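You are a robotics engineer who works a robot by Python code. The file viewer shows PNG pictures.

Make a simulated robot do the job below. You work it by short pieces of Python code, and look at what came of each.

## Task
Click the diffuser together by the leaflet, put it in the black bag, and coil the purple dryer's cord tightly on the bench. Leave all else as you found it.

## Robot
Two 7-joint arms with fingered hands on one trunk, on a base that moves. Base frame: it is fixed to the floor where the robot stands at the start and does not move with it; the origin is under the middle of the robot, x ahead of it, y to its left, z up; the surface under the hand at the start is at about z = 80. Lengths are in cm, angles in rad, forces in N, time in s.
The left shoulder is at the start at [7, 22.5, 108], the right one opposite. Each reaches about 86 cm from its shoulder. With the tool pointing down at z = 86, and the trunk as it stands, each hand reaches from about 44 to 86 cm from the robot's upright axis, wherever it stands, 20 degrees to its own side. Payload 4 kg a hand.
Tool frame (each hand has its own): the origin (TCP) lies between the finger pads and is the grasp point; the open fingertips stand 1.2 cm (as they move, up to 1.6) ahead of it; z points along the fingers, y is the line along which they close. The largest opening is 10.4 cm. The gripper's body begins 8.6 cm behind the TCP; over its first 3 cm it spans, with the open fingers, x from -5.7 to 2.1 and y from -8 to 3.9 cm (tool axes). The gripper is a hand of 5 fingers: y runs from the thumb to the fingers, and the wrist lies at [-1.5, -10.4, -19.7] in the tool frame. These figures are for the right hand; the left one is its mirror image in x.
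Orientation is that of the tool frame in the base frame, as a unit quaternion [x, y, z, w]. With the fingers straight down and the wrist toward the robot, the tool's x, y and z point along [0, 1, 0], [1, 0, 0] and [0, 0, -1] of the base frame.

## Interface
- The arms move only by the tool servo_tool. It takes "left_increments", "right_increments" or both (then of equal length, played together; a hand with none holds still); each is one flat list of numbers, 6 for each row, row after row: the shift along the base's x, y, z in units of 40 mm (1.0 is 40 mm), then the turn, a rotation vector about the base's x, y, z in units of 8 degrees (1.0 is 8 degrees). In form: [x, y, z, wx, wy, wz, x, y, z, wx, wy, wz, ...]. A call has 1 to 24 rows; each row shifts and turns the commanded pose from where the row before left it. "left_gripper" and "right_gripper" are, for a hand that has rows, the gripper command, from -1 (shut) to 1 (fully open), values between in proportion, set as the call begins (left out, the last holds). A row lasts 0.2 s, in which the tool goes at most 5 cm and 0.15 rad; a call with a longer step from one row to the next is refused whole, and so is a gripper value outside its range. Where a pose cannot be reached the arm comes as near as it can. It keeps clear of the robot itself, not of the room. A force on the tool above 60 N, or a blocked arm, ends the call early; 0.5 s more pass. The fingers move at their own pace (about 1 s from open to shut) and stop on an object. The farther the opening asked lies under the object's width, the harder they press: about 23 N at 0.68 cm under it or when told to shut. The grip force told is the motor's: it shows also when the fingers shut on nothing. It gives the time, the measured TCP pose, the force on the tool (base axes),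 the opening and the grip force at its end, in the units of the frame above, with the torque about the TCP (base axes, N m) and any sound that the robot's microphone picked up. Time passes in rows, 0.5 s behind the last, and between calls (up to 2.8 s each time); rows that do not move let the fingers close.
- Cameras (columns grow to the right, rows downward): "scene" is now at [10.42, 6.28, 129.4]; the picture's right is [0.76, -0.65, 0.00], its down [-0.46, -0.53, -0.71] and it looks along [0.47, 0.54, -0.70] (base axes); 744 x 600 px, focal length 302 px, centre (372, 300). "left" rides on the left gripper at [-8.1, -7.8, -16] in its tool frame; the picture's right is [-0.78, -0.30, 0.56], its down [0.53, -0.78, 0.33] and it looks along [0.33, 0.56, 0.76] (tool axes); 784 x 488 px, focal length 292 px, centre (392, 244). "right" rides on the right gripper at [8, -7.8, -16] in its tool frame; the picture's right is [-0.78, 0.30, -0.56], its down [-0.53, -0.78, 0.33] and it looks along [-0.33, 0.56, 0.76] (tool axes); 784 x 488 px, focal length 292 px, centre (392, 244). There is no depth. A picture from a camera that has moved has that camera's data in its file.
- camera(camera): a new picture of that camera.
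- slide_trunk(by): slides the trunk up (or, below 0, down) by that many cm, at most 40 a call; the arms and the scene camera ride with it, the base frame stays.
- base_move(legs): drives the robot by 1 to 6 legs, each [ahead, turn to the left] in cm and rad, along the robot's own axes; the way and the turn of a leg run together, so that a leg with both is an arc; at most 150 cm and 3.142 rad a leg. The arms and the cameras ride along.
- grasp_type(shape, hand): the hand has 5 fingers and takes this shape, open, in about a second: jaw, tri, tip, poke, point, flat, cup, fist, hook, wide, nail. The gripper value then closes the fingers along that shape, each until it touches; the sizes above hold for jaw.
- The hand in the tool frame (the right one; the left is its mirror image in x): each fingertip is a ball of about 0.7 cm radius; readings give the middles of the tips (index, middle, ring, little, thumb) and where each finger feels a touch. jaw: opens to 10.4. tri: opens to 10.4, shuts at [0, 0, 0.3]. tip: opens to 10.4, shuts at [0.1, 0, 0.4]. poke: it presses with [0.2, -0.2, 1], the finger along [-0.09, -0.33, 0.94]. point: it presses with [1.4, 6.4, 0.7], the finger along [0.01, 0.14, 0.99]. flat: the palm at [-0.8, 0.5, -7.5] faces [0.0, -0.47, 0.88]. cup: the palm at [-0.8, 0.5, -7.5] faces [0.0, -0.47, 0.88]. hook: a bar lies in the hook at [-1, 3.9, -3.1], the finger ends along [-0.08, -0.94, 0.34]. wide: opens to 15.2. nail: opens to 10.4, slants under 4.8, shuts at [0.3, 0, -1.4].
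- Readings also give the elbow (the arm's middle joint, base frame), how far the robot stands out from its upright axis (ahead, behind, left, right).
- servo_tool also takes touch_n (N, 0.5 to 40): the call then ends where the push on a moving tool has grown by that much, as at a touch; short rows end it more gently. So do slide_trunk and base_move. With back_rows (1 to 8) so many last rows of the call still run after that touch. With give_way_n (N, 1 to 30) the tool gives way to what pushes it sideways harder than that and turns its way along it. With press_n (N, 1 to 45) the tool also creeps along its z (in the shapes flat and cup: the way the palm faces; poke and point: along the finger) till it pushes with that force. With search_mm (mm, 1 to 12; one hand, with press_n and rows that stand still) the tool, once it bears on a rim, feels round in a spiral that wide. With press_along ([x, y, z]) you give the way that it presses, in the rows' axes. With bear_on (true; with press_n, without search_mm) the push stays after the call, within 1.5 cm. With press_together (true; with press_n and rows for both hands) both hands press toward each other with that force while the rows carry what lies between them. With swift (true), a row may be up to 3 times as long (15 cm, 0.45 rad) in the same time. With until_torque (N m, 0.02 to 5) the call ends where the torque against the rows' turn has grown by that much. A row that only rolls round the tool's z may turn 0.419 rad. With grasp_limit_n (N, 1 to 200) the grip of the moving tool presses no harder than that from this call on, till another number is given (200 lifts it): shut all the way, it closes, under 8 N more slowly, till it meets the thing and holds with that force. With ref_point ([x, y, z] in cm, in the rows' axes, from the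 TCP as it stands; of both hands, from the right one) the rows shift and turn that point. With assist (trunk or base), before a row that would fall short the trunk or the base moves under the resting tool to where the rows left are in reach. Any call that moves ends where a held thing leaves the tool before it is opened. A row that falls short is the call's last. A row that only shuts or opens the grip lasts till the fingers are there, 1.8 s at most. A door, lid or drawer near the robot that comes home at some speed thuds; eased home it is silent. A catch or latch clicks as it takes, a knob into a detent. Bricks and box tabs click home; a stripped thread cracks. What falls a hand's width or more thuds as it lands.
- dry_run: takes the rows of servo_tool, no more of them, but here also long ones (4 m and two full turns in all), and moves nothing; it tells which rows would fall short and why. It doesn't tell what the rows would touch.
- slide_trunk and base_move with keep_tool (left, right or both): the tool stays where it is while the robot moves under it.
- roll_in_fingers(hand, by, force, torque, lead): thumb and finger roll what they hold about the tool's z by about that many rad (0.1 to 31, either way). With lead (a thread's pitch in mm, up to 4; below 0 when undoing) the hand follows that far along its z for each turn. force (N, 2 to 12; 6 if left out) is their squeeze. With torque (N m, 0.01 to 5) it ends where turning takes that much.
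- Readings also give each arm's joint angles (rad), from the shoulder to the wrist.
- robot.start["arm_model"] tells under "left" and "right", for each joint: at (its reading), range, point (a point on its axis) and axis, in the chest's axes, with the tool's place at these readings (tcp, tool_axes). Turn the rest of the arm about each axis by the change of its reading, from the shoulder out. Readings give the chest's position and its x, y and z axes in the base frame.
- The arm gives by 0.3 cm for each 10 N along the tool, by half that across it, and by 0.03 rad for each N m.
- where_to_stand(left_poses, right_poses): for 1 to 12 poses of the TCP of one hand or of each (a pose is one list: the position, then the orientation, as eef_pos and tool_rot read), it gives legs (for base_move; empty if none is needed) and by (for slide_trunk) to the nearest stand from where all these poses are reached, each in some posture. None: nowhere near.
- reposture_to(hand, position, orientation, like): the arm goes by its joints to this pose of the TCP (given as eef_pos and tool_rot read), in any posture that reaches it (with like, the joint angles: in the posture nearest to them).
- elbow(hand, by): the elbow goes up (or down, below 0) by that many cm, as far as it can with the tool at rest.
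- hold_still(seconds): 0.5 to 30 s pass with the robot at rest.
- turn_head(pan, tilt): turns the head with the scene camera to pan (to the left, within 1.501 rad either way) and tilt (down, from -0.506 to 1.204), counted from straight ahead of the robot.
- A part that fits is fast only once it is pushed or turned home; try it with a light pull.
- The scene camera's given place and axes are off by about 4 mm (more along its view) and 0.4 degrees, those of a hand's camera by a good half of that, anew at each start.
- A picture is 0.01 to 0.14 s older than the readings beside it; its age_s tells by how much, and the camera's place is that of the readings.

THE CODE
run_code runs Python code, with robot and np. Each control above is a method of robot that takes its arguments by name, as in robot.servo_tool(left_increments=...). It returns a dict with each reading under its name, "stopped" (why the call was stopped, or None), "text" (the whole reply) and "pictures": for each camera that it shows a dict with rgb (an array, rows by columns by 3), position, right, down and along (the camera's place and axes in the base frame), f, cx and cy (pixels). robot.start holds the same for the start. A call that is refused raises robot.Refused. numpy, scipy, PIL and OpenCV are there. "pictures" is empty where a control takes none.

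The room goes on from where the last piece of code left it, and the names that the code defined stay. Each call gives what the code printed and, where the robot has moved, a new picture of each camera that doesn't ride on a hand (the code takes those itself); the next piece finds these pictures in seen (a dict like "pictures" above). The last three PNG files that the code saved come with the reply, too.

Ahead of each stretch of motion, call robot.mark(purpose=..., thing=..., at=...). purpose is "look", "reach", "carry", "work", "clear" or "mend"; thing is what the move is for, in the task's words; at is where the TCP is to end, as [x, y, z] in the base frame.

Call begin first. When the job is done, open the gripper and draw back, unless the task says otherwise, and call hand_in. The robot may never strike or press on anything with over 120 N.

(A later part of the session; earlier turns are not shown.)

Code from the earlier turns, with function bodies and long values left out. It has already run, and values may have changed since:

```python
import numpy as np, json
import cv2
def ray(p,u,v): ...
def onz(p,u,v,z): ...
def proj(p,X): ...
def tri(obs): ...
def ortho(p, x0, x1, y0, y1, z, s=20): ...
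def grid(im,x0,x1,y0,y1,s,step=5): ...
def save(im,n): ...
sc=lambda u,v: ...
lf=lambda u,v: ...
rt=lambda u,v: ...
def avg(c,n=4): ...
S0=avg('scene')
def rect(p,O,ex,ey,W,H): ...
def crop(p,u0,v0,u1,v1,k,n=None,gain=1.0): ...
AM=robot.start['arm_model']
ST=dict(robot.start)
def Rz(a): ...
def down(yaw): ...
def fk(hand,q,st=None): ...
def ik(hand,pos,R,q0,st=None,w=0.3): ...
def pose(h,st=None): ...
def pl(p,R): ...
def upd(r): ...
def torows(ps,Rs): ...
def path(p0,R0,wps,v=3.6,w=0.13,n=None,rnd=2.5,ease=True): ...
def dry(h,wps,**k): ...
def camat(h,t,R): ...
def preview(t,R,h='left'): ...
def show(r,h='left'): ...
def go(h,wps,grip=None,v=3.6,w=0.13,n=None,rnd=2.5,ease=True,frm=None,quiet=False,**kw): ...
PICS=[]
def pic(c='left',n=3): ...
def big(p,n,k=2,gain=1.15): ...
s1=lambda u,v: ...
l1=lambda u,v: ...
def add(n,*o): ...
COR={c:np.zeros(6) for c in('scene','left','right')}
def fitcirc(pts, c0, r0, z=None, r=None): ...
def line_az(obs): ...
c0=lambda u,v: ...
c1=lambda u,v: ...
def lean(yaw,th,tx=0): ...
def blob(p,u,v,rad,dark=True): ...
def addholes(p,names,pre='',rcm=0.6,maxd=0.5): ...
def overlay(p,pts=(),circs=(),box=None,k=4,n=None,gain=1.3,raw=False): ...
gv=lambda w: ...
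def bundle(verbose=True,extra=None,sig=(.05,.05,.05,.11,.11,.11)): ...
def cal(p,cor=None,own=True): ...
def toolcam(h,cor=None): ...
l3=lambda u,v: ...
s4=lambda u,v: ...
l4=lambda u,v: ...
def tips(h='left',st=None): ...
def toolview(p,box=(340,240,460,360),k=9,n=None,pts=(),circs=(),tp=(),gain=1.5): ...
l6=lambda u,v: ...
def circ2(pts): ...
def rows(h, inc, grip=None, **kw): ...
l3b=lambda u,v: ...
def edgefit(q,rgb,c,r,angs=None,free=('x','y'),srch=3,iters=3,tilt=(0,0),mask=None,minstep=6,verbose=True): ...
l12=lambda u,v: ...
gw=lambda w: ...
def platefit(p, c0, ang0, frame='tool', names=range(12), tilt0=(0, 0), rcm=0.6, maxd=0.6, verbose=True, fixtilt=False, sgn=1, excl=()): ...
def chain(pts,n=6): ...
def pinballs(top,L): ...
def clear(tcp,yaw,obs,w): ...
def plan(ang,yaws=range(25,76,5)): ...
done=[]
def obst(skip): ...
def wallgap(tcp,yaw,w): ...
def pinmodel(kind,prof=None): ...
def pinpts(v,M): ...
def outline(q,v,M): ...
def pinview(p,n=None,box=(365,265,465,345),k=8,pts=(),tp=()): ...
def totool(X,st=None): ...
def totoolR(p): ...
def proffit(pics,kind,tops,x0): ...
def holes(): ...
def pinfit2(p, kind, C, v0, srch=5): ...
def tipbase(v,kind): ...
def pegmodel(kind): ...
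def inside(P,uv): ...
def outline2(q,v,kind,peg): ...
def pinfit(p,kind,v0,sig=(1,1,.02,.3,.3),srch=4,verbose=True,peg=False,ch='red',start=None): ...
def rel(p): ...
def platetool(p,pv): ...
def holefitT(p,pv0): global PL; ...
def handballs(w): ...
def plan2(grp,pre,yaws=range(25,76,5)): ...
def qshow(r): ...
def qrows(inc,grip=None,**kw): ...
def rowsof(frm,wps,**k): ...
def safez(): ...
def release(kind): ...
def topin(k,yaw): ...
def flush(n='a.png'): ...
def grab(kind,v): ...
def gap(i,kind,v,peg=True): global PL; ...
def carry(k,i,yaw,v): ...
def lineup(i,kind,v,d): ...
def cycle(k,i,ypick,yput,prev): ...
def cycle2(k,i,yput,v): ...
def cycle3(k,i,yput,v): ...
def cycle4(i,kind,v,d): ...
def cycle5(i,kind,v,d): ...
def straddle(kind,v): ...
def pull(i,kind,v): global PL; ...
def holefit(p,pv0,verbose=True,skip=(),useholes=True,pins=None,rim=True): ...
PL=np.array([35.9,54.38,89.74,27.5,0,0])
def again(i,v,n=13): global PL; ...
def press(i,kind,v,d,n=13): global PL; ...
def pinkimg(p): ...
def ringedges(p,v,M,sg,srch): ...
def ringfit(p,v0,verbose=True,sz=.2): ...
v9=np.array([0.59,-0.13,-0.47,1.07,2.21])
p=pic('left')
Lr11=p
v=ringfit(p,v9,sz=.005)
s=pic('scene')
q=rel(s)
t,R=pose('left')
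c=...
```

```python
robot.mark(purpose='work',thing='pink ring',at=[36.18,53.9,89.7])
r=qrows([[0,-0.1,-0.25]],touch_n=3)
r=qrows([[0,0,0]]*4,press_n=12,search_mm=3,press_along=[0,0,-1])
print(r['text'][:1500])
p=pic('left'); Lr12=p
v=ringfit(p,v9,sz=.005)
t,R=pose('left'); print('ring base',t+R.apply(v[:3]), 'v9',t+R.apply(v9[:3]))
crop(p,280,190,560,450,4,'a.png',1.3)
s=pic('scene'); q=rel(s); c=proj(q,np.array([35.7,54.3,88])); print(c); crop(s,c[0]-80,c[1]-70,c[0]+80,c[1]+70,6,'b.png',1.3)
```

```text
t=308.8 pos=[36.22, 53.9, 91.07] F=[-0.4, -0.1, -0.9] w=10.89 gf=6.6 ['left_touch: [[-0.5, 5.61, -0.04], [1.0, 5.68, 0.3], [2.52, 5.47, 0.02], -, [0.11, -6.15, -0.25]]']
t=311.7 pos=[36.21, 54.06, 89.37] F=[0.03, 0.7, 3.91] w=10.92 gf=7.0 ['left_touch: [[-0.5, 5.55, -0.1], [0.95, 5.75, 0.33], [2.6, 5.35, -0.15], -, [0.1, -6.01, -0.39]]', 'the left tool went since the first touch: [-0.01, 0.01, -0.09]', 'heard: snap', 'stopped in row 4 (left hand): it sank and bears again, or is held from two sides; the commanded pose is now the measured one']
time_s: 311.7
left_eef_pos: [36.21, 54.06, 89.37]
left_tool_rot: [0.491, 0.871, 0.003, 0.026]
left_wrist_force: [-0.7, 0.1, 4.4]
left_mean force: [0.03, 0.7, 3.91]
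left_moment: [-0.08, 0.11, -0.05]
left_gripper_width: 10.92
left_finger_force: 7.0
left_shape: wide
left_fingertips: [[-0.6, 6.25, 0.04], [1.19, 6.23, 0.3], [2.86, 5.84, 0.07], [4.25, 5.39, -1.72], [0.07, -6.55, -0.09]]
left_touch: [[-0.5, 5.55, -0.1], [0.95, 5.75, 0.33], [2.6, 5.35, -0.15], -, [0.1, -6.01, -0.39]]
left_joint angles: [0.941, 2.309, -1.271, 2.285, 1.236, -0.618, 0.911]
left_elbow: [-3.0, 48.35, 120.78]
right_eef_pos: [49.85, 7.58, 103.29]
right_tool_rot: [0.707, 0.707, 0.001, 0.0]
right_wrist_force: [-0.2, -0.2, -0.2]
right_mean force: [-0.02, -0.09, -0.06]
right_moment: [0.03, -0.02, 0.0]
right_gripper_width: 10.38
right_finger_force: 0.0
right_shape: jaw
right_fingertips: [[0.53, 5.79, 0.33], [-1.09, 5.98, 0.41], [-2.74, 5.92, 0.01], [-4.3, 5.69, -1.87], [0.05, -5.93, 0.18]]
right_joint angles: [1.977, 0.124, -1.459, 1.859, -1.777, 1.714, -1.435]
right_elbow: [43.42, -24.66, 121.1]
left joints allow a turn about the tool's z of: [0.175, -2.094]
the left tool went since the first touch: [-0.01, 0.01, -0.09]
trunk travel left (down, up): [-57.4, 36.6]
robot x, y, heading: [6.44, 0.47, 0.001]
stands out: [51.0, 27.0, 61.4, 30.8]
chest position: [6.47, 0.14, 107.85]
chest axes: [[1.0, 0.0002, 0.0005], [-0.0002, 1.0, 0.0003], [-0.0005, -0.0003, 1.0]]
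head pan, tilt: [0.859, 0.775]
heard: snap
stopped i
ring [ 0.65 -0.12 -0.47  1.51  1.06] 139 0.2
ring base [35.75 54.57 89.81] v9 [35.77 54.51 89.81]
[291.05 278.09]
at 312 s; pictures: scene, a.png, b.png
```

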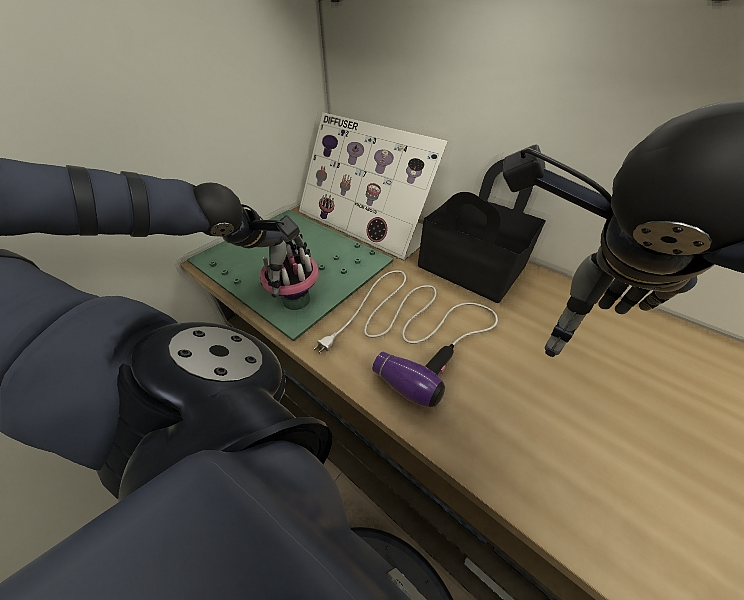

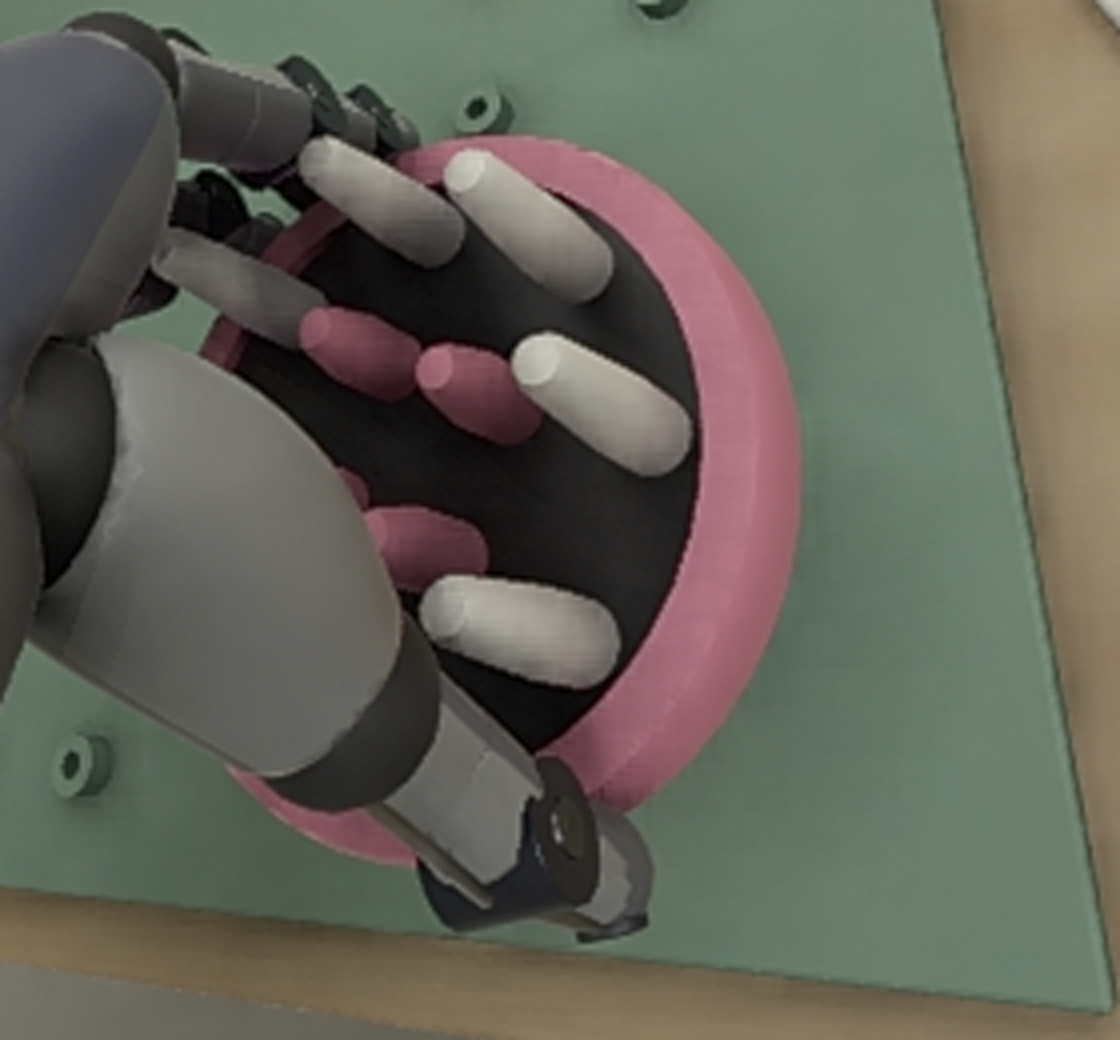

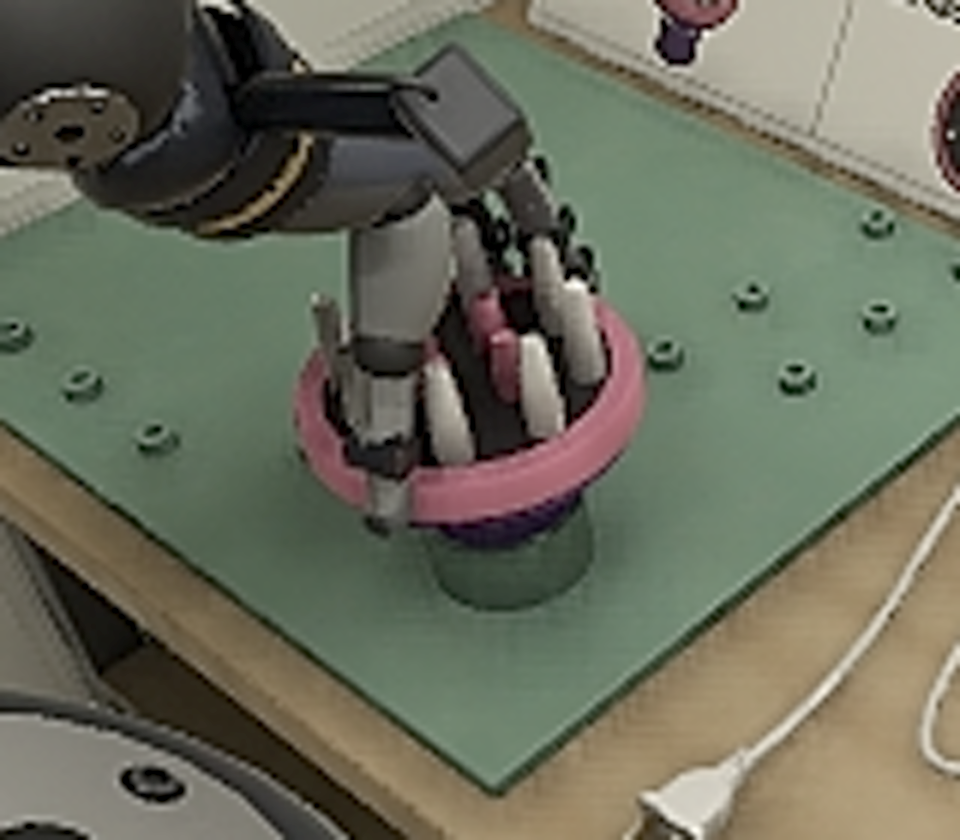

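```python
Sb=pic('scene',5); Rb=pic('right',5); Lb=pic('left',3)
crop(Sb,400,130,570,320,6,'a.png',2.2)
big(Rb,'b.png')
crop(Lb,480,0,784,200,4,'c.png',2.2)
```

```text
at 312 s; pictures: a.png, b.png, c.png
```

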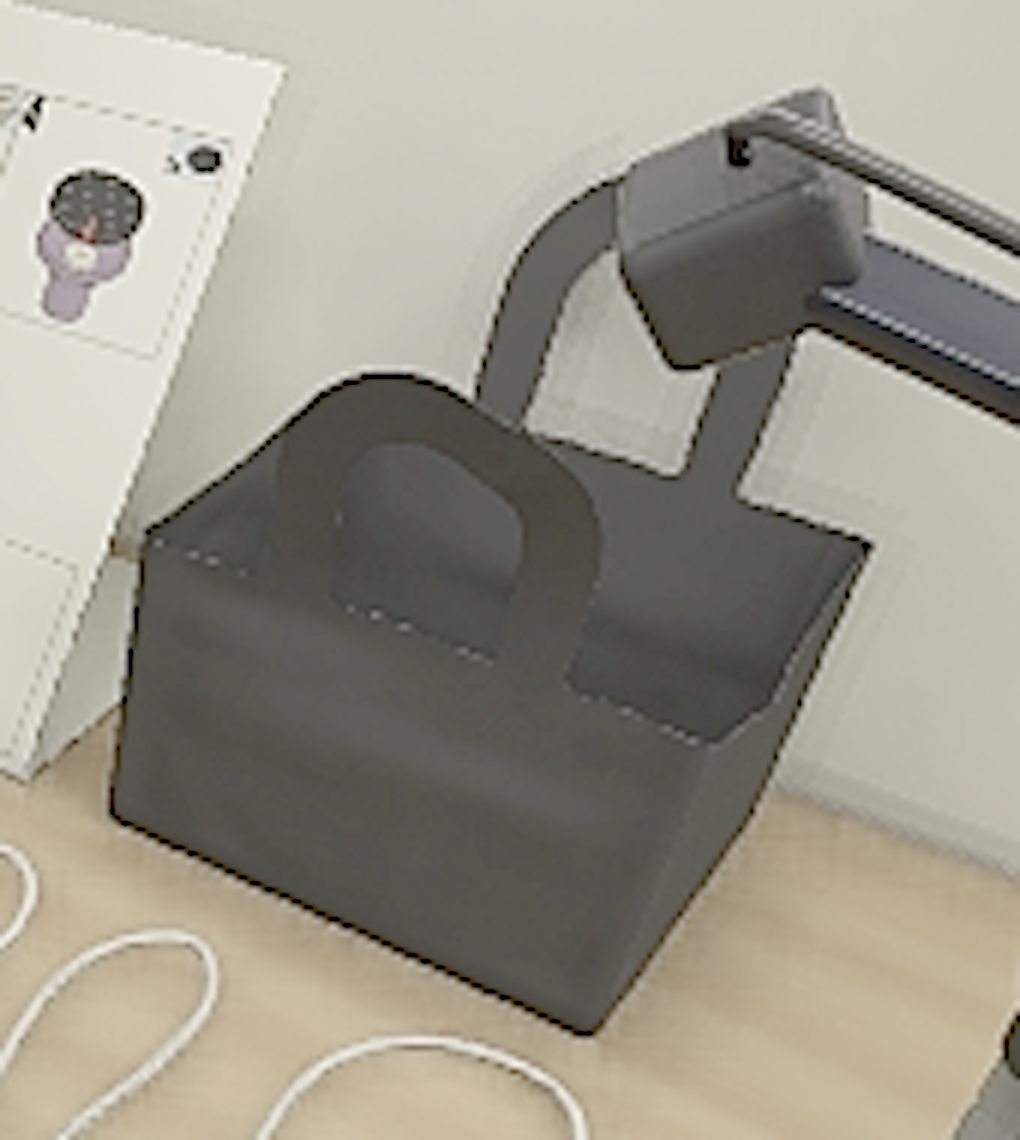

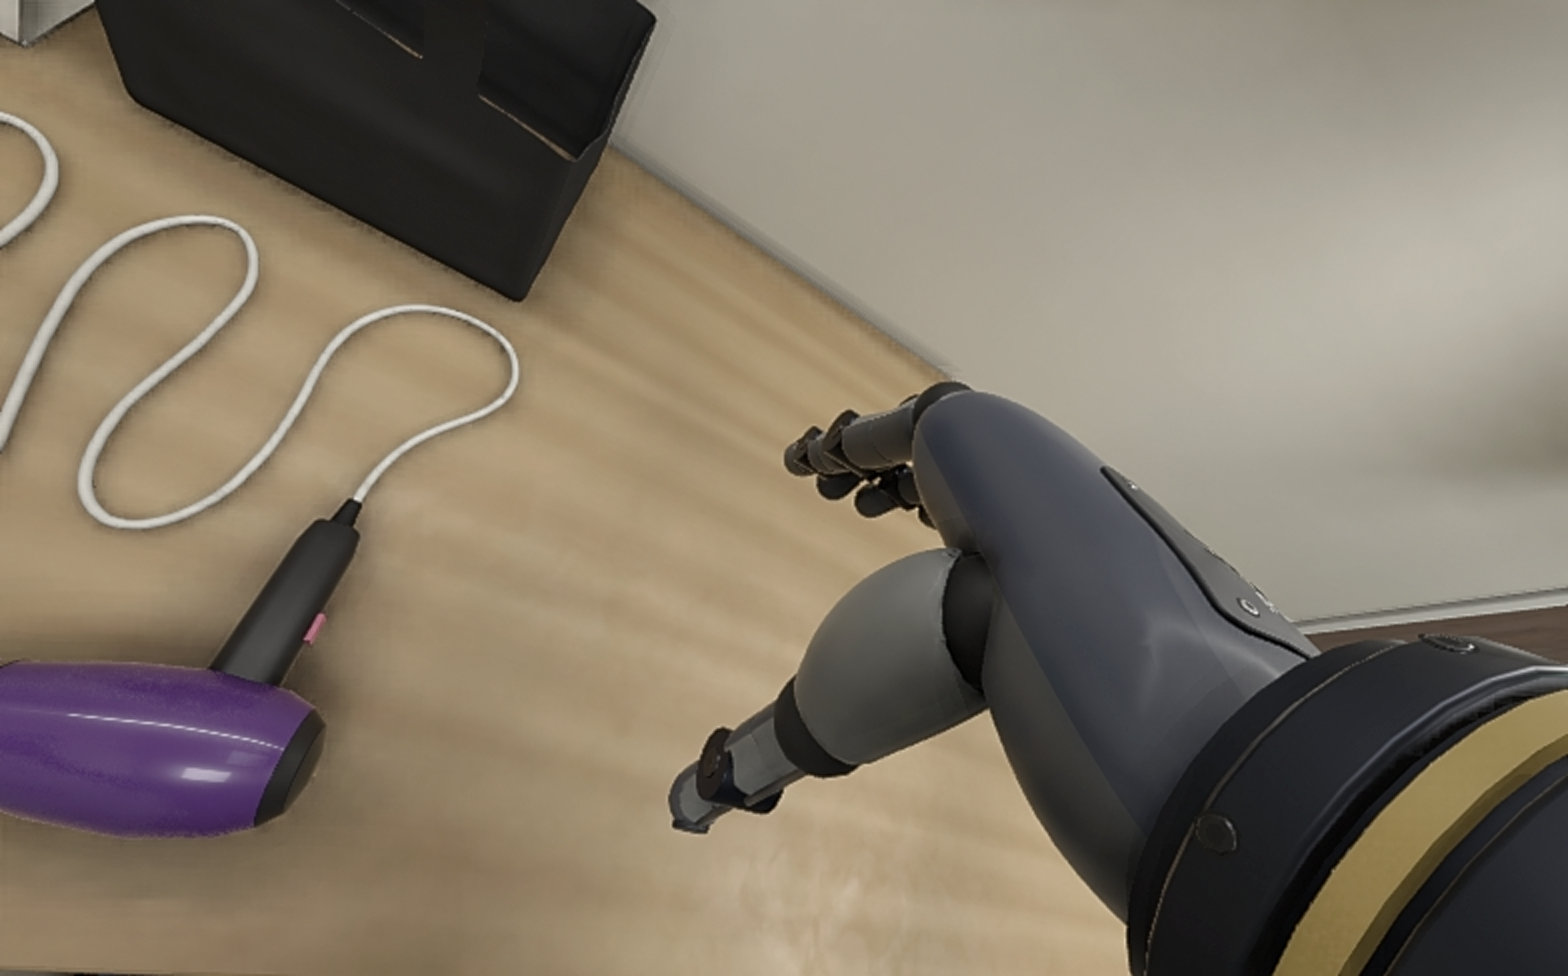

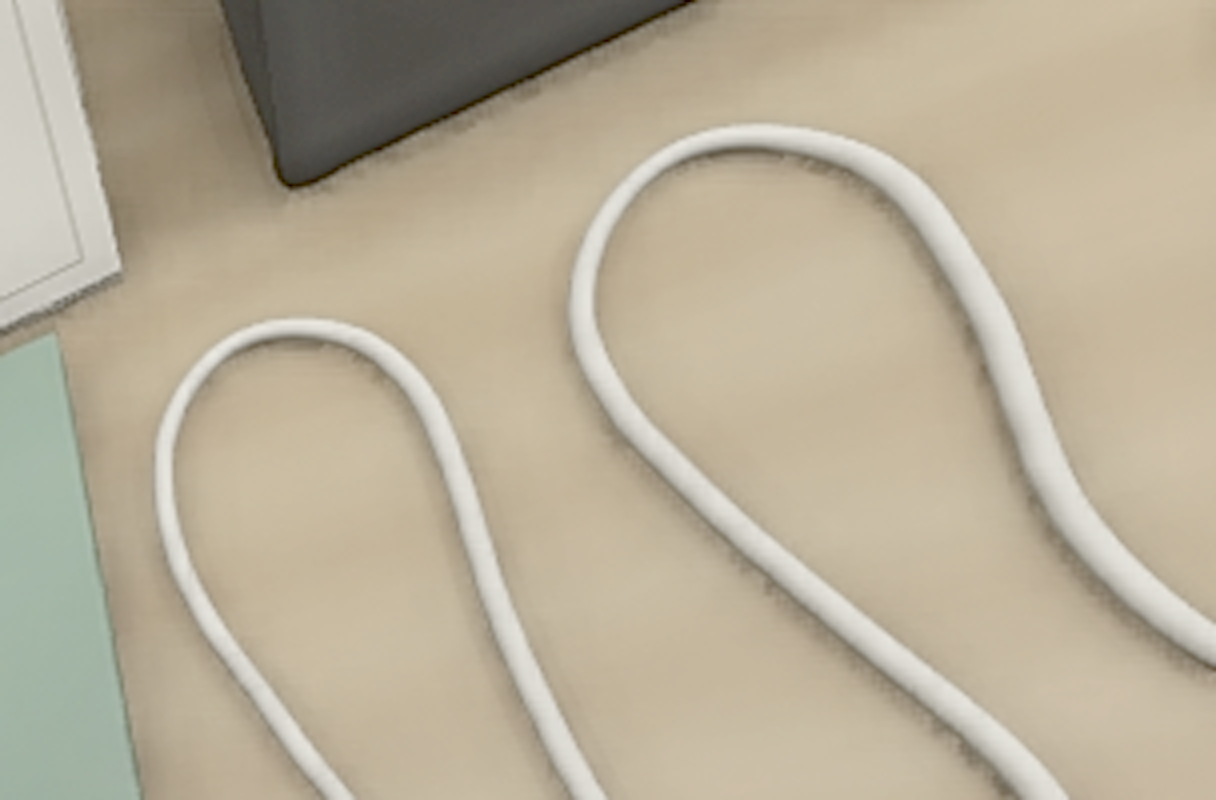

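```python
print(COR)
qs=rel(Sb); qr=rel(Rb)
sc=lambda u,v:(400+u/6,130+v/6)
for n,a,b in [('TFR',(712,743),(577,160)),('TBR',(872,543),(655,15)),('BFR',(592,1035),(520,300)),('BFL',(110,815),(130,97)),('HRo',(570,688),(480,95)),('HRi',(495,660),(423,57))]:
    print(n,tri([(qs,*sc(*a)),(qr,b[0]/2,b[1]/2)]))
print(onz(qs,*sc(752,820),80.2),onz(qs,*sc(110,815),80.2),onz(qs,*sc(592,1035),80.2),onz(qs,*sc(145,537),95))
print(len(PICS))
for i,p in enumerate(PICS):
    if p['cam']=='left':
        q=rel(p); u=proj(q,np.array([[68,35,105],[76,36,95.]]))
        if (u[:,0]>0).all() and (u[:,0]<784).all() and (u[:,1]>0).all() and (u[:,1]<488).all(): print(i,q['position'],u.ravel())
```

```text
{'scene': array([-0.22, -0.01, -1.04, -0.27,  0.32,  0.45]), 'left': array([-0.01, -0.07, -0.44,  0.14,  0.31,  0.11]), 'right': array([0.01, 0.  , 0.34, 0.06, 0.01, 0.01])}
TFR (array([70.32, 23.35, 94.53]), [0.1, 0.1])
TBR (array([90.3 , 27.2 , 92.61]), [0.04, 0.04])
BFR (array([71.08, 23.7 , 80.15]), [0.04, 0.04])
BFL (array([66.83, 45.06, 80.62]), [0.05, 0.05])
HRo (array([69.85, 28.43, 94.32]), [0.0, 0.0])
HRi (array([69.54, 31.19, 94.21]), [0.01, 0.01])
[88.15 26.39 80.2 ] [67.23 45.33 80.2 ] [71.05 23.65 80.2 ] [65.57 44.15 95.  ]
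151
1 [ 23.29  31.34 122.39] [342.45  44.51 367.59  79.21]
at 312 s; pictures: none, as the robot has not moved
```

```python
crop(PICS[1],260,0,500,170,5,'a.png',2.4)
q0=cal(dict(S0,cam='scene'),own=False); c=proj(q0,np.array([76,36,93.])); print(c)
S0c=PICS[0] if PICS[0]['cam']=='scene' else S0
print([ (i,p['cam'],p['st'].get('time_s')) for i,p in enumerate(PICS[:8])])
crop(S0,c[0]-80,c[1]-90,c[0]+80,c[1]+70,6,'b.png',2.2); print(int(c[0]-80),int(c[1]-90))
crop(Rb,30,0,350,170,4,'c.png',2.6)
```

```text
[495.   216.57]
[(0, 'scene', 0.0), (1, 'left', 0.0), (2, 'right', 0.0), (3, 'left', 2.5), (4, 'scene', 2.5), (5, 'left', 3.4), (6, 'scene', 3.4), (7, 'left', 5.0)]
415 126
at 312 s; pictures: a.png, b.png, c.png
```

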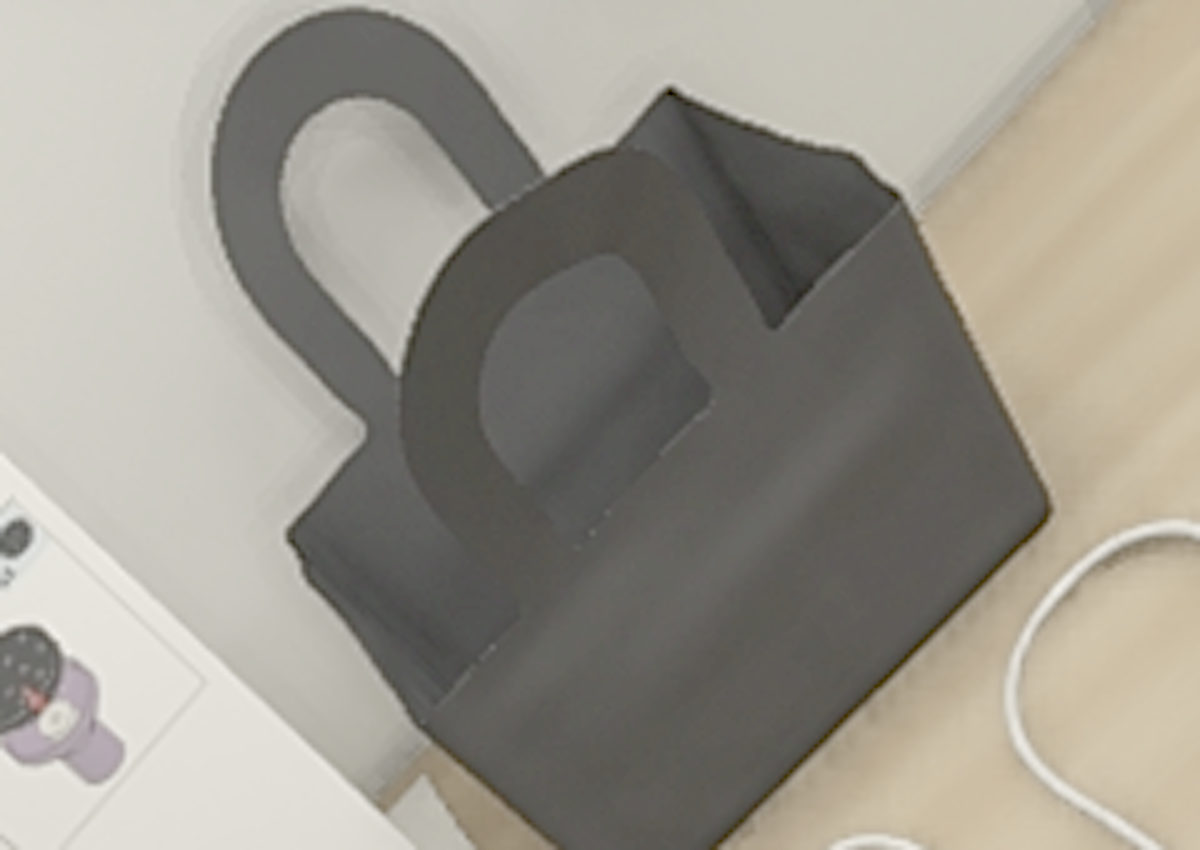

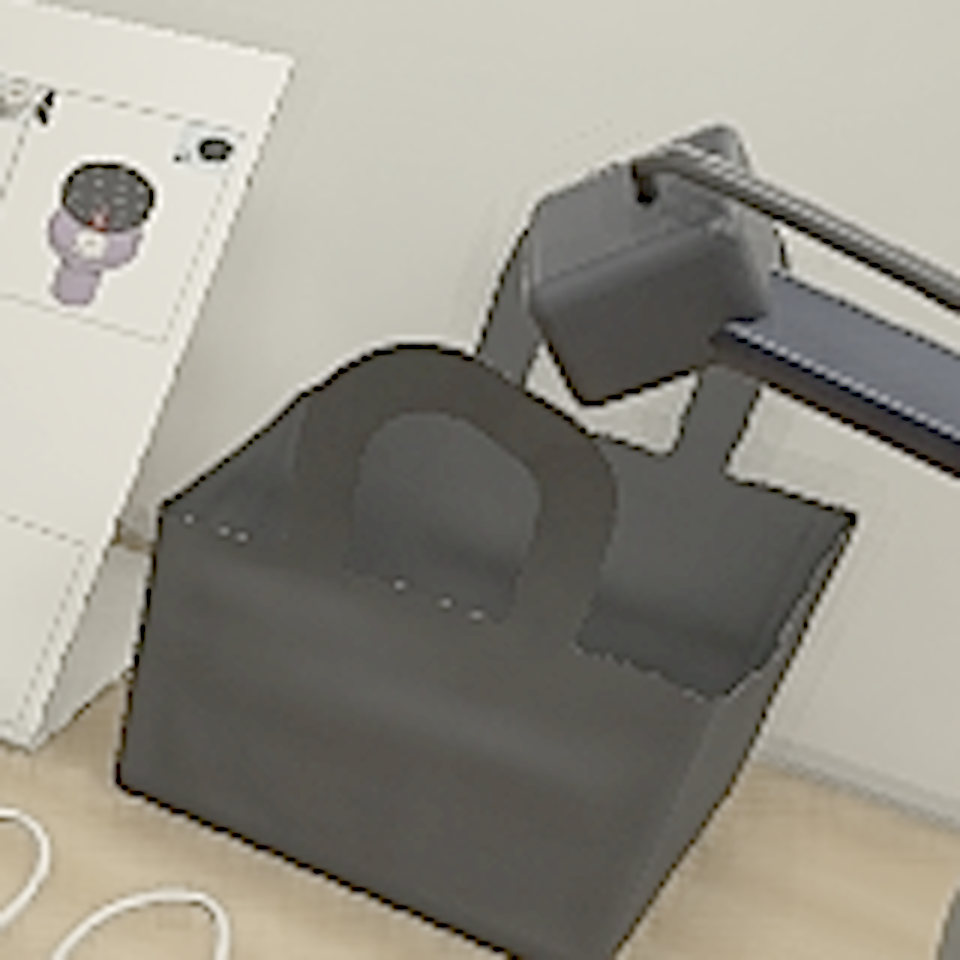

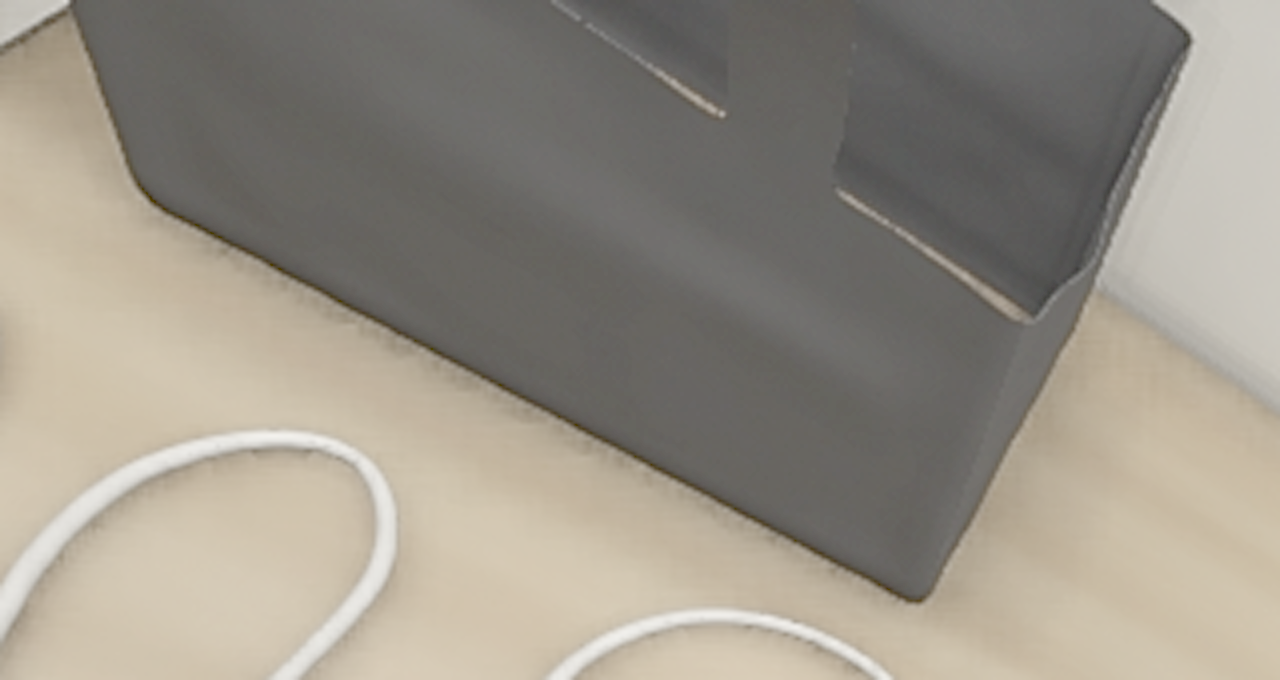

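```python
ql=rel(PICS[1]); lc=lambda u,v:(260+u/5,v/5); rc=lambda u,v:(30+u/4,v/4)
B={}
for n,a,b,c in [('TFR',(712,743),(1030,320),(902,200)),('TBR',(872,543),(1190,40),(670,88)),('BFR',(592,1035),(922,602),(1052,510)),('TFL',(145,537),None,(425,722)),('HRo',(570,688),(838,192),(775,330)),('HRi',(495,660),(725,115),(710,405)),('kink',(768,708),(1088,268),(855,152))]:
    o=[(qs,*sc(*a)),(ql,*lc(*c))]+([(qr,*rc(*b))] if b else [])
    B[n]=tri(o)[0]; print(n,tri(o))
def onplane(q,u,v,P,n):
    o,d=ray(q,u,v); return o+d*((P-o)@n)/(d@n)
eL=B['TFL']-B['TFR']; eL[2]=0; eL/=np.linalg.norm(eL); eD=np.array([eL[1],-eL[0],0]); print(eL,eD,np.degrees(np.arctan2(eD[1],eD[0])))
bc=lambda X:np.r_[(X-B['TFR'])@eD,(X-B['TFR'])@eL,X[2]].round(1)
print('TBL',bc(onplane(ql,*lc(288,535),B['TBR'],eD)),'TBR',bc(B['TBR']),'TFL',bc(B['TFL']),'BFR',bc(B['BFR']),'kink',bc(B['kink']))
print('BBR',bc(onz(qs,*sc(752,820),80.2)),'BFL',bc(onz(qs,*sc(110,815),80.2)))
for off in (-1,0,1):
    print('front handle off',off)
    print(' scene',[tuple(bc(onplane(qs,*sc(*a),B['TFR']+off*eD,eD))) for a in [(280,470),(320,405),(400,373),(470,398),(560,462),(602,540)]])
    print(' left ',[tuple(bc(onplane(ql,*lc(*a),B['TFR']+off*eD,eD))) for a in [(430,510),(400,400),(430,285),(500,205),(600,152),(670,160)]])
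print('back handle',[tuple(bc(onplane(ql,*lc(*a),B['TBR'],eD))) for a in [(368,430),(215,210),(250,60),(350,8),(440,40),(540,175)]])
```

```text
TFR (array([70.42, 23.43, 94.4 ]), [0.05, 0.02, 0.06])
TBR (array([86.7 , 26.19, 94.4 ]), [0.08, 0.04, 0.1])
BFR (array([70.62, 23.5 , 80.68]), [0.07, 0.04, 0.04])
TFL (array([66.33, 44.73, 94.54]), [0.06, 0.06])
HRo (array([69.93, 28.5 , 94.25]), [0.03, 0.09, 0.08])
HRi (array([69.89, 31.4 , 93.93]), [0.04, 0.05, 0.07])
kink (array([73.93, 23.38, 94.37]), [0.11, 0.22, 0.11])
[-0.19  0.98  0.  ] [0.98 0.19 0.  ] 10.878541536054934
TBL [16.5 21.5 94.7] TBR [16.5 -0.4 94.4] TFL [ 0.  21.7 94.5] BFR [ 0.2  0.  80.7] kink [ 3.4 -0.7 94.4]
BBR [18.  -0.4 80.2] BFL [ 1.  22.1 80.2]
front handle off -1
 scene [(np.float64(-1.0), np.float64(16.4), np.float64(99.4)), (np.float64(-1.0), np.float64(15.4), np.float64(102.0)), (np.float64(-1.0), np.float64(12.9), np.float64(103.8)), (np.float64(-1.0), np.float64(10.5), np.float64(103.7)), (np.float64(-1.0), np.float64(7.2), np.float64(102.6)), (np.float64(-1.0), np.float64(5.3), np.float64(100.5))]
 left  [(np.float64(-1.0), np.float64(16.7), np.float64(99.8)), (np.float64(-1.0), np.float64(15.2), np.float64(102.6)), (np.float64(-1.0), np.float64(12.6), np.float64(104.0)), (np.float64(-1.0), np.float64(9.8), np.float64(103.9)), (np.float64(-1.0), np.float64(6.9), np.float64(102.8)), (np.float64(-1.0), np.float64(5.5), np.float64(101.2))]
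front handle off 0
 scene [(np.float64(-0.0), np.float64(16.8), np.float64(98.8)), (np.float64(-0.0), np.float64(15.8), np.float64(101.5)), (np.float64(-0.0), np.float64(13.3), np.float64(103.4)), (np.float64(-0.0), np.float64(10.8), np.float64(103.2)), (np.float64(-0.0), np.float64(7.5), np.float64(102.1)), (np.float64(0.0), np.float64(5.5), np.float64(100.0))]
 left  [(np.float64(0.0), np.float64(16.7), np.float64(99.3)), (np.float64(0.0), np.float64(15.2), np.float64(102.1)), (np.float64(0.0), np.float64(12.5), np.float64(103.5)), (np.float64(-0.0), np.float64(9.7), np.float64(103.5)), (np.float64(-0.0), np.float64(6.7), np.float64(102.3)), (np.float64(-0.0), np.float64(5.2), np.float64(100.7))]
front handle off 1
 scene [(np.float64(1.0), np.float64(17.2), np.float64(98.3)), (np.float64(1.0), np.float64(16.2), np.float64(101.0)), (np.float64(1.0), np.float64(13.6), np.float64(102.9)), (np.float64(1.0), np.float64(11.1), np.float64(102.8)), (np.float64(1.0), np.float64(7.7), np.float64(101.6)), (np.float64(1.0), np.float64(5.7), np.float64(99.5))]
 left  [(np.float64(1.0), np.float64(16.7), np.float64(98.8)), (np.float64(1.0), np.float64(15.1), np.float64(101.7)), (np.float64(1.0), np.float64(12.4), np.float64(103.1)), (np.float64(1.0), np.float64(9.5), np.float64(103.0)), (np.float64(1.0), np.float64(6.5), np.float64(101.9)), (np.float64(1.0), np.float64(5.0), np.float64(100.2))]
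back handle [(np.float64(16.5), np.float64(16.3), np.float64(94.9)), (np.float64(16.5), np.float64(15.0), np.float64(103.8)), (np.float64(16.5), np.float64(10.8), np.float64(105.6)), (np.float64(16.5), np.float64(7.2), np.float64(104.3)), (np.float64(16.5), np.float64(5.5), np.float64(101.5)), (np.float64(16.5), np.float64(5.3), np.float64(96.1))]
at 312 s; pictures: none, as the robot has not moved
```

```python
t,R=pose('left'); q=ST['left_joint angles']; print(fk('left',q)[2]); print(AM['left']['range'])
print(R.inv().apply(fk('left',q)[2]-t))
c=proj(qs,t); crop(Sb,c[0]-110,c[1]-100,c[0]+50,c[1]+50,7,'a.png',1.8); print(int(c[0]-110),int(c[1]-100))
crop(Sb,490,90,744,370,4,'b.png',1.8)
```

```text
[[ 13.46  15.62 107.87]
 [ 13.46  22.62 107.87]
 [  8.07  29.94 111.79]
 [ -3.02  48.31 120.6 ]
 [  6.26  50.29 117.07]
 [ 25.64  50.33 108.78]
 [ 28.68  51.96 104.5 ]]
[[-1.15192, 2.96706], [-0.40143, 2.56563], [-2.56563, 2.56563], [0.03491, 2.51327], [-2.86234, 2.86234], [-2.00713, 2.00713], [-3.00197, 3.00197]]
[[-21.9  -38.79 -18.79]
 [-15.91 -35.17 -18.93]
 [ -7.03 -35.86 -23.26]
 [ 14.02 -35.55 -32.96]
 [ 11.07 -26.7  -29.03]
 [  1.45 -10.37 -19.82]
 [  1.45  -7.06 -15.43]]
182 172
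at 312 s; pictures: a.png, b.png
```

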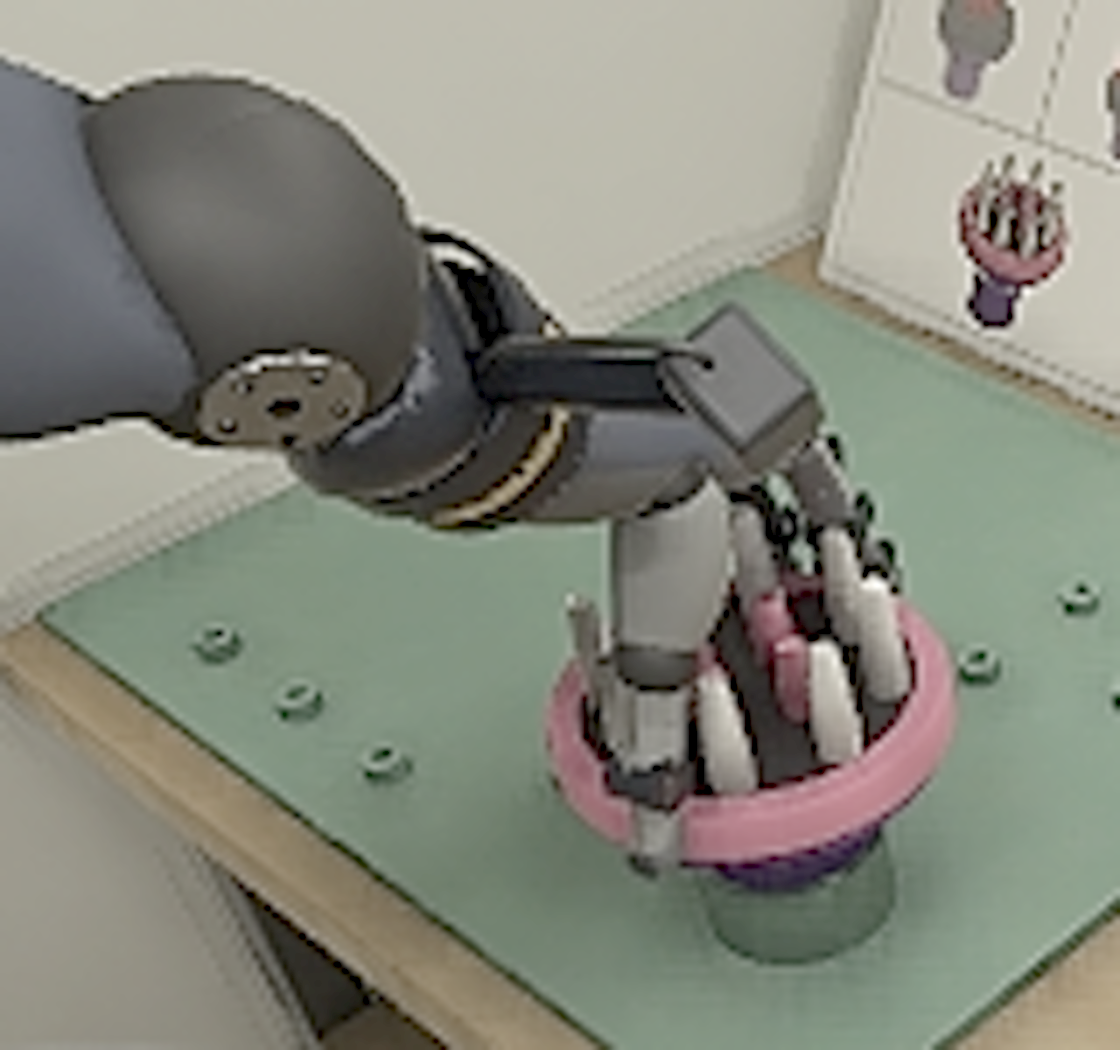

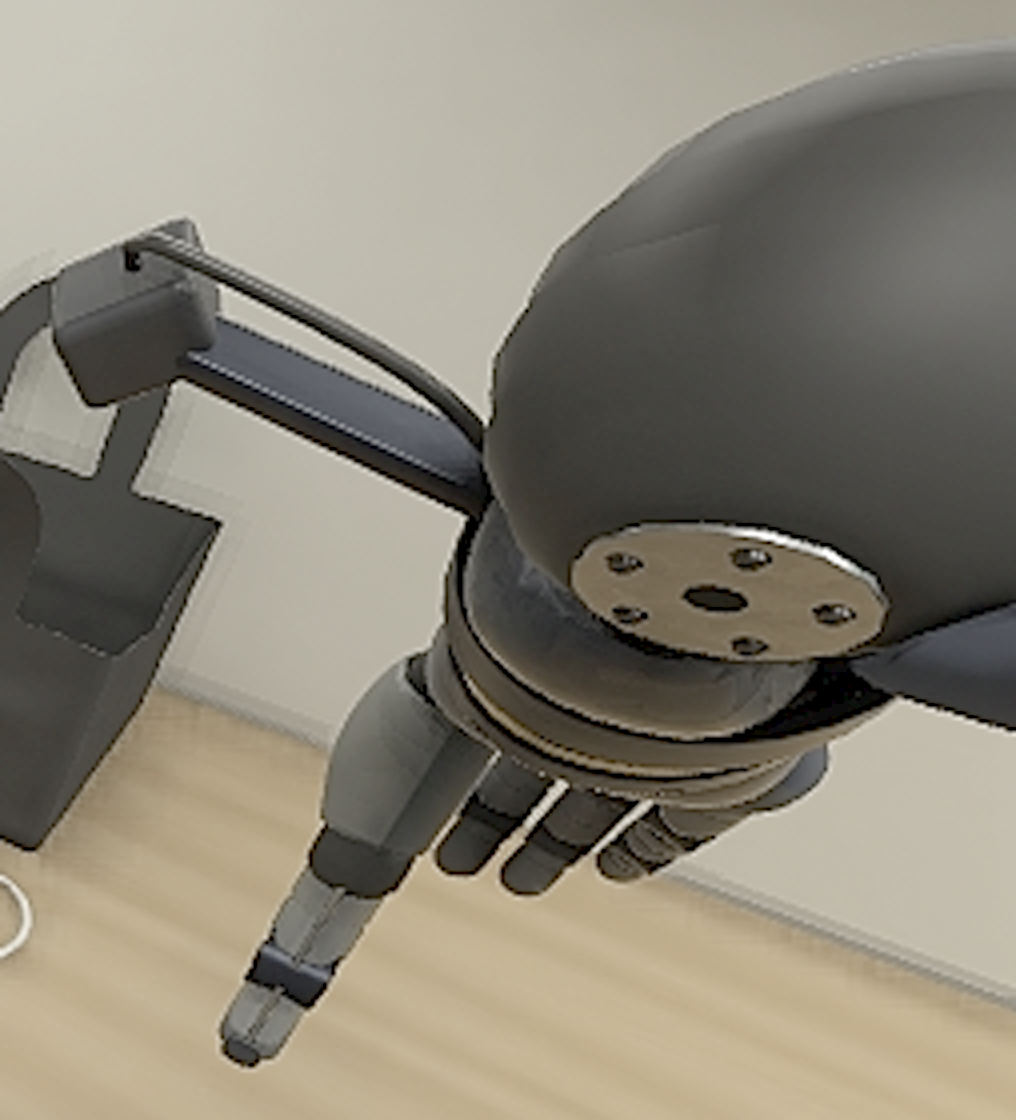

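```python
def ringb(c,ax,r,rb,n=12):
    ax=np.array(ax,float);ax/=np.linalg.norm(ax);u=np.cross(ax,[1,0,0]) if abs(ax[0])<.9 else np.cross(ax,[0,1,0]);u/=np.linalg.norm(u);w=np.cross(ax,u)
    a=np.linspace(0,2*np.pi,n,endpoint=False);P=np.array(c)+(r-rb)*(np.outer(np.cos(a),u)+np.outer(np.sin(a),w));return np.c_[P,[rb]*n]
Wc=np.array([1.45,-10.37,-19.82]);hax=np.array([0,.6,.8])
def handm(op=0.,base=6.25):
    h=base+op
    L=[[[*Wc,4.9]],ringb(Wc+5.2*hax,hax,4.2,1.0),ringb(Wc+7*hax,hax,4.2,1.0),ringb(Wc+8.5*hax,hax,3.7,1.0)]
    L.append(np.array([(x,*(Wc+s*hax)[1:],1.9) for x in(-.5,1.7,3.9) for s in(10,12,14)]))
    L.append(np.array([(x,y,-10.2,1.9) for x in(-.3,1.8,3.9) for y in(-3,0)]+[(x,2.2,-8.6,1.7) for x in(-.5,1.8,4)]))
    L.append(chain([(.07,-h-.3,-.09,.82),(0,-h-.35,-1.9,1.15),(-.1,-h*.83-.4,-4.6,1.4),(-.3,-4,-8,2.1)]))
    for x,dy,dz in((-.6,0,0.1),(1.19,0,.3),(2.8,-.4,0),(4.3,-.8,-1.7)):
        L.append(chain([(x,h+dy,dz,.72),(x,h+dy+.1,dz-1.9,.95),(x,h*.8+.3,-4.6+dz*.5,1.05),(x,2.6,-8,1.3)]))
    cc=np.array([-8.1,-7.8,-16])-1.2*np.array([.33,.56,.76])
    L.append(chain([(*cc,2.6),(*(cc+[1.5,0,0]),1.4),(*(Wc+5*hax+[-3.5,0,0]),1.3)]))
    return np.vstack(L)
dc=np.array([.62,-.13,0])
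def difm():
    L=[ringb(dc+[0,0,.3],[0,0,1],6.05,.8,24),ringb(dc+[0,0,1.6],[0,0,1],5.5,.8,20),ringb(dc+[0,0,3],[0,0,1],4.4,.8,16),ringb(dc+[0,0,4.5],[0,0,1],2.9,.8,12)]
    L+=[ringb(dc+[0,0,z],[0,0,1],2.15,.6,10) for z in(5.8,6.8,7.8)]
    return np.vstack(L)
def drawballs(p,Bs,box,k,n,gain=1.5):
    q=rel(p);u0,v0,u1,v1=[int(x) for x in box];im=crop(p,u0,v0,u1,v1,k,None,gain).copy()
    uv=(proj(q,Bs[:,:3])-(u0,v0))*k;rr=Bs[:,3]*q['f']/((Bs[:,:3]-q['position'])@q['along'])*k
    for a,r in zip(uv,rr): cv2.circle(im,(int(a[0]),int(a[1])),int(r),(0,255,255),1)
    save(im,n)
HM=handm();DM=difm()
t,R=pose('left');A=np.vstack([HM,DM]);Bs=np.c_[t+R.apply(A[:,:3]),A[:,3]]
drawballs(Sb,Bs,(182,172,342,322),7,'a.png')
# bag point cloud
def bagcloud(s=.4):
    P=[]
    for z in np.arange(80.5,94.7,s):
        for l in np.arange(0,21.71,s): P+=[(0.3,l,z),(16.3,l,z)]
        for d in np.arange(0,16.51,s): P+=[(d,0,z),(d,21.5,z)]
    for d,top in((-.2,103.9),(16.3,105.7)):
        for l in np.arange(5.1,16.9,s):
            x=abs(l-11)/5.9;zt=top-5.2*(1-(1-x**2.4)**(1/2.4))
            for z in np.arange(94.5,zt+.01,s): P.append((d,l,z))
            P.append((d,l,zt))
    P=np.array(P);return np.array([*B['TFR'][:2],0])+P[:,:1]*eD+P[:,1:2]*eL+P[:,2:]*[0,0,1]
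from scipy.spatial import cKDTree
BC=bagcloud();BT=cKDTree(BC)
def bagpt(d,l,z): return np.array([*B['TFR'][:2],0])+d*eD+l*eL+[0,0,z]
def clear(t,R,M): 
    d=BT.query(t+R.apply(M[:,:3]))[0]-M[:,3];return d.min(),int(d.argmin())
sh=np.array([13.46,22.62,107.87]);HO=handm(.8)
for yaw in list(range(-110,-20,10))+list(range(30,131,10)):
    best=None
    for d in np.arange(7,9.6,.5):
        for l in np.arange(7,15,.5):
            Rr=down(yaw);tt=bagpt(d,l,88.8)-Rr.apply(dc)
            c=min(clear(tt+[0,0,h],Rr,np.vstack([HO,DM]))[0] for h in(0,4,9,14))
            if best is None or c>best[0]: best=(round(c,2),d,l,np.linalg.norm(tt+Rr.apply(Wc)-sh).round(1))
    print(yaw,best)
```

```text
-110 (np.float64(0.89), np.float64(7.5), np.float64(12.5), np.float64(70.4))
-100 (np.float64(1.34), np.float64(8.0), np.float64(12.0), np.float64(69.4))
-90 (np.float64(1.71), np.float64(8.5), np.float64(11.0), np.float64(68.2))
-80 (np.float64(1.75), np.float64(8.5), np.float64(11.0), np.float64(66.5))
-70 (np.float64(1.78), np.float64(8.5), np.float64(11.5), np.float64(64.9))
-60 (np.float64(1.66), np.float64(8.0), np.float64(12.0), np.float64(62.7))
-50 (np.float64(1.16), np.float64(7.5), np.float64(12.5), np.float64(60.5))
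-40 (np.float64(0.91), np.float64(7.5), np.float64(14.0), np.float64(59.1))
-30 (np.float64(0.18), np.float64(7.5), np.float64(13.5), np.float64(57.4))
30 (np.float64(-0.59), np.float64(7.5), np.float64(7.5), np.float64(53.9))
40 (np.float64(-0.43), np.float64(8.5), np.float64(7.0), np.float64(55.7))
50 (np.float64(0.07), np.float64(8.5), np.float64(7.0), np.float64(56.8))
60 (np.float64(0.67), np.float64(9.0), np.float64(8.0), np.float64(58.5))
70 (np.float64(1.29), np.float64(8.5), np.float64(9.0), np.float64(59.4))
80 (np.float64(1.78), np.float64(8.5), np.float64(10.0), np.float64(60.9))
90 (np.float64(1.77), np.float64(8.5), np.float64(11.0), np.float64(62.5))
100 (np.float64(1.75), np.float64(8.5), np.float64(10.5), np.float64(64.3))
110 (np.float64(1.64), np.float64(8.5), np.float64(10.0), np.float64(66.2))
120 (np.float64(1.26), np.float64(9.0), np.float64(9.5), np.float64(68.5))
130 (np.float64(1.05), np.float64(9.0), np.float64(8.5), np.float64(70.2))
at 312 s; pictures: a.png
```

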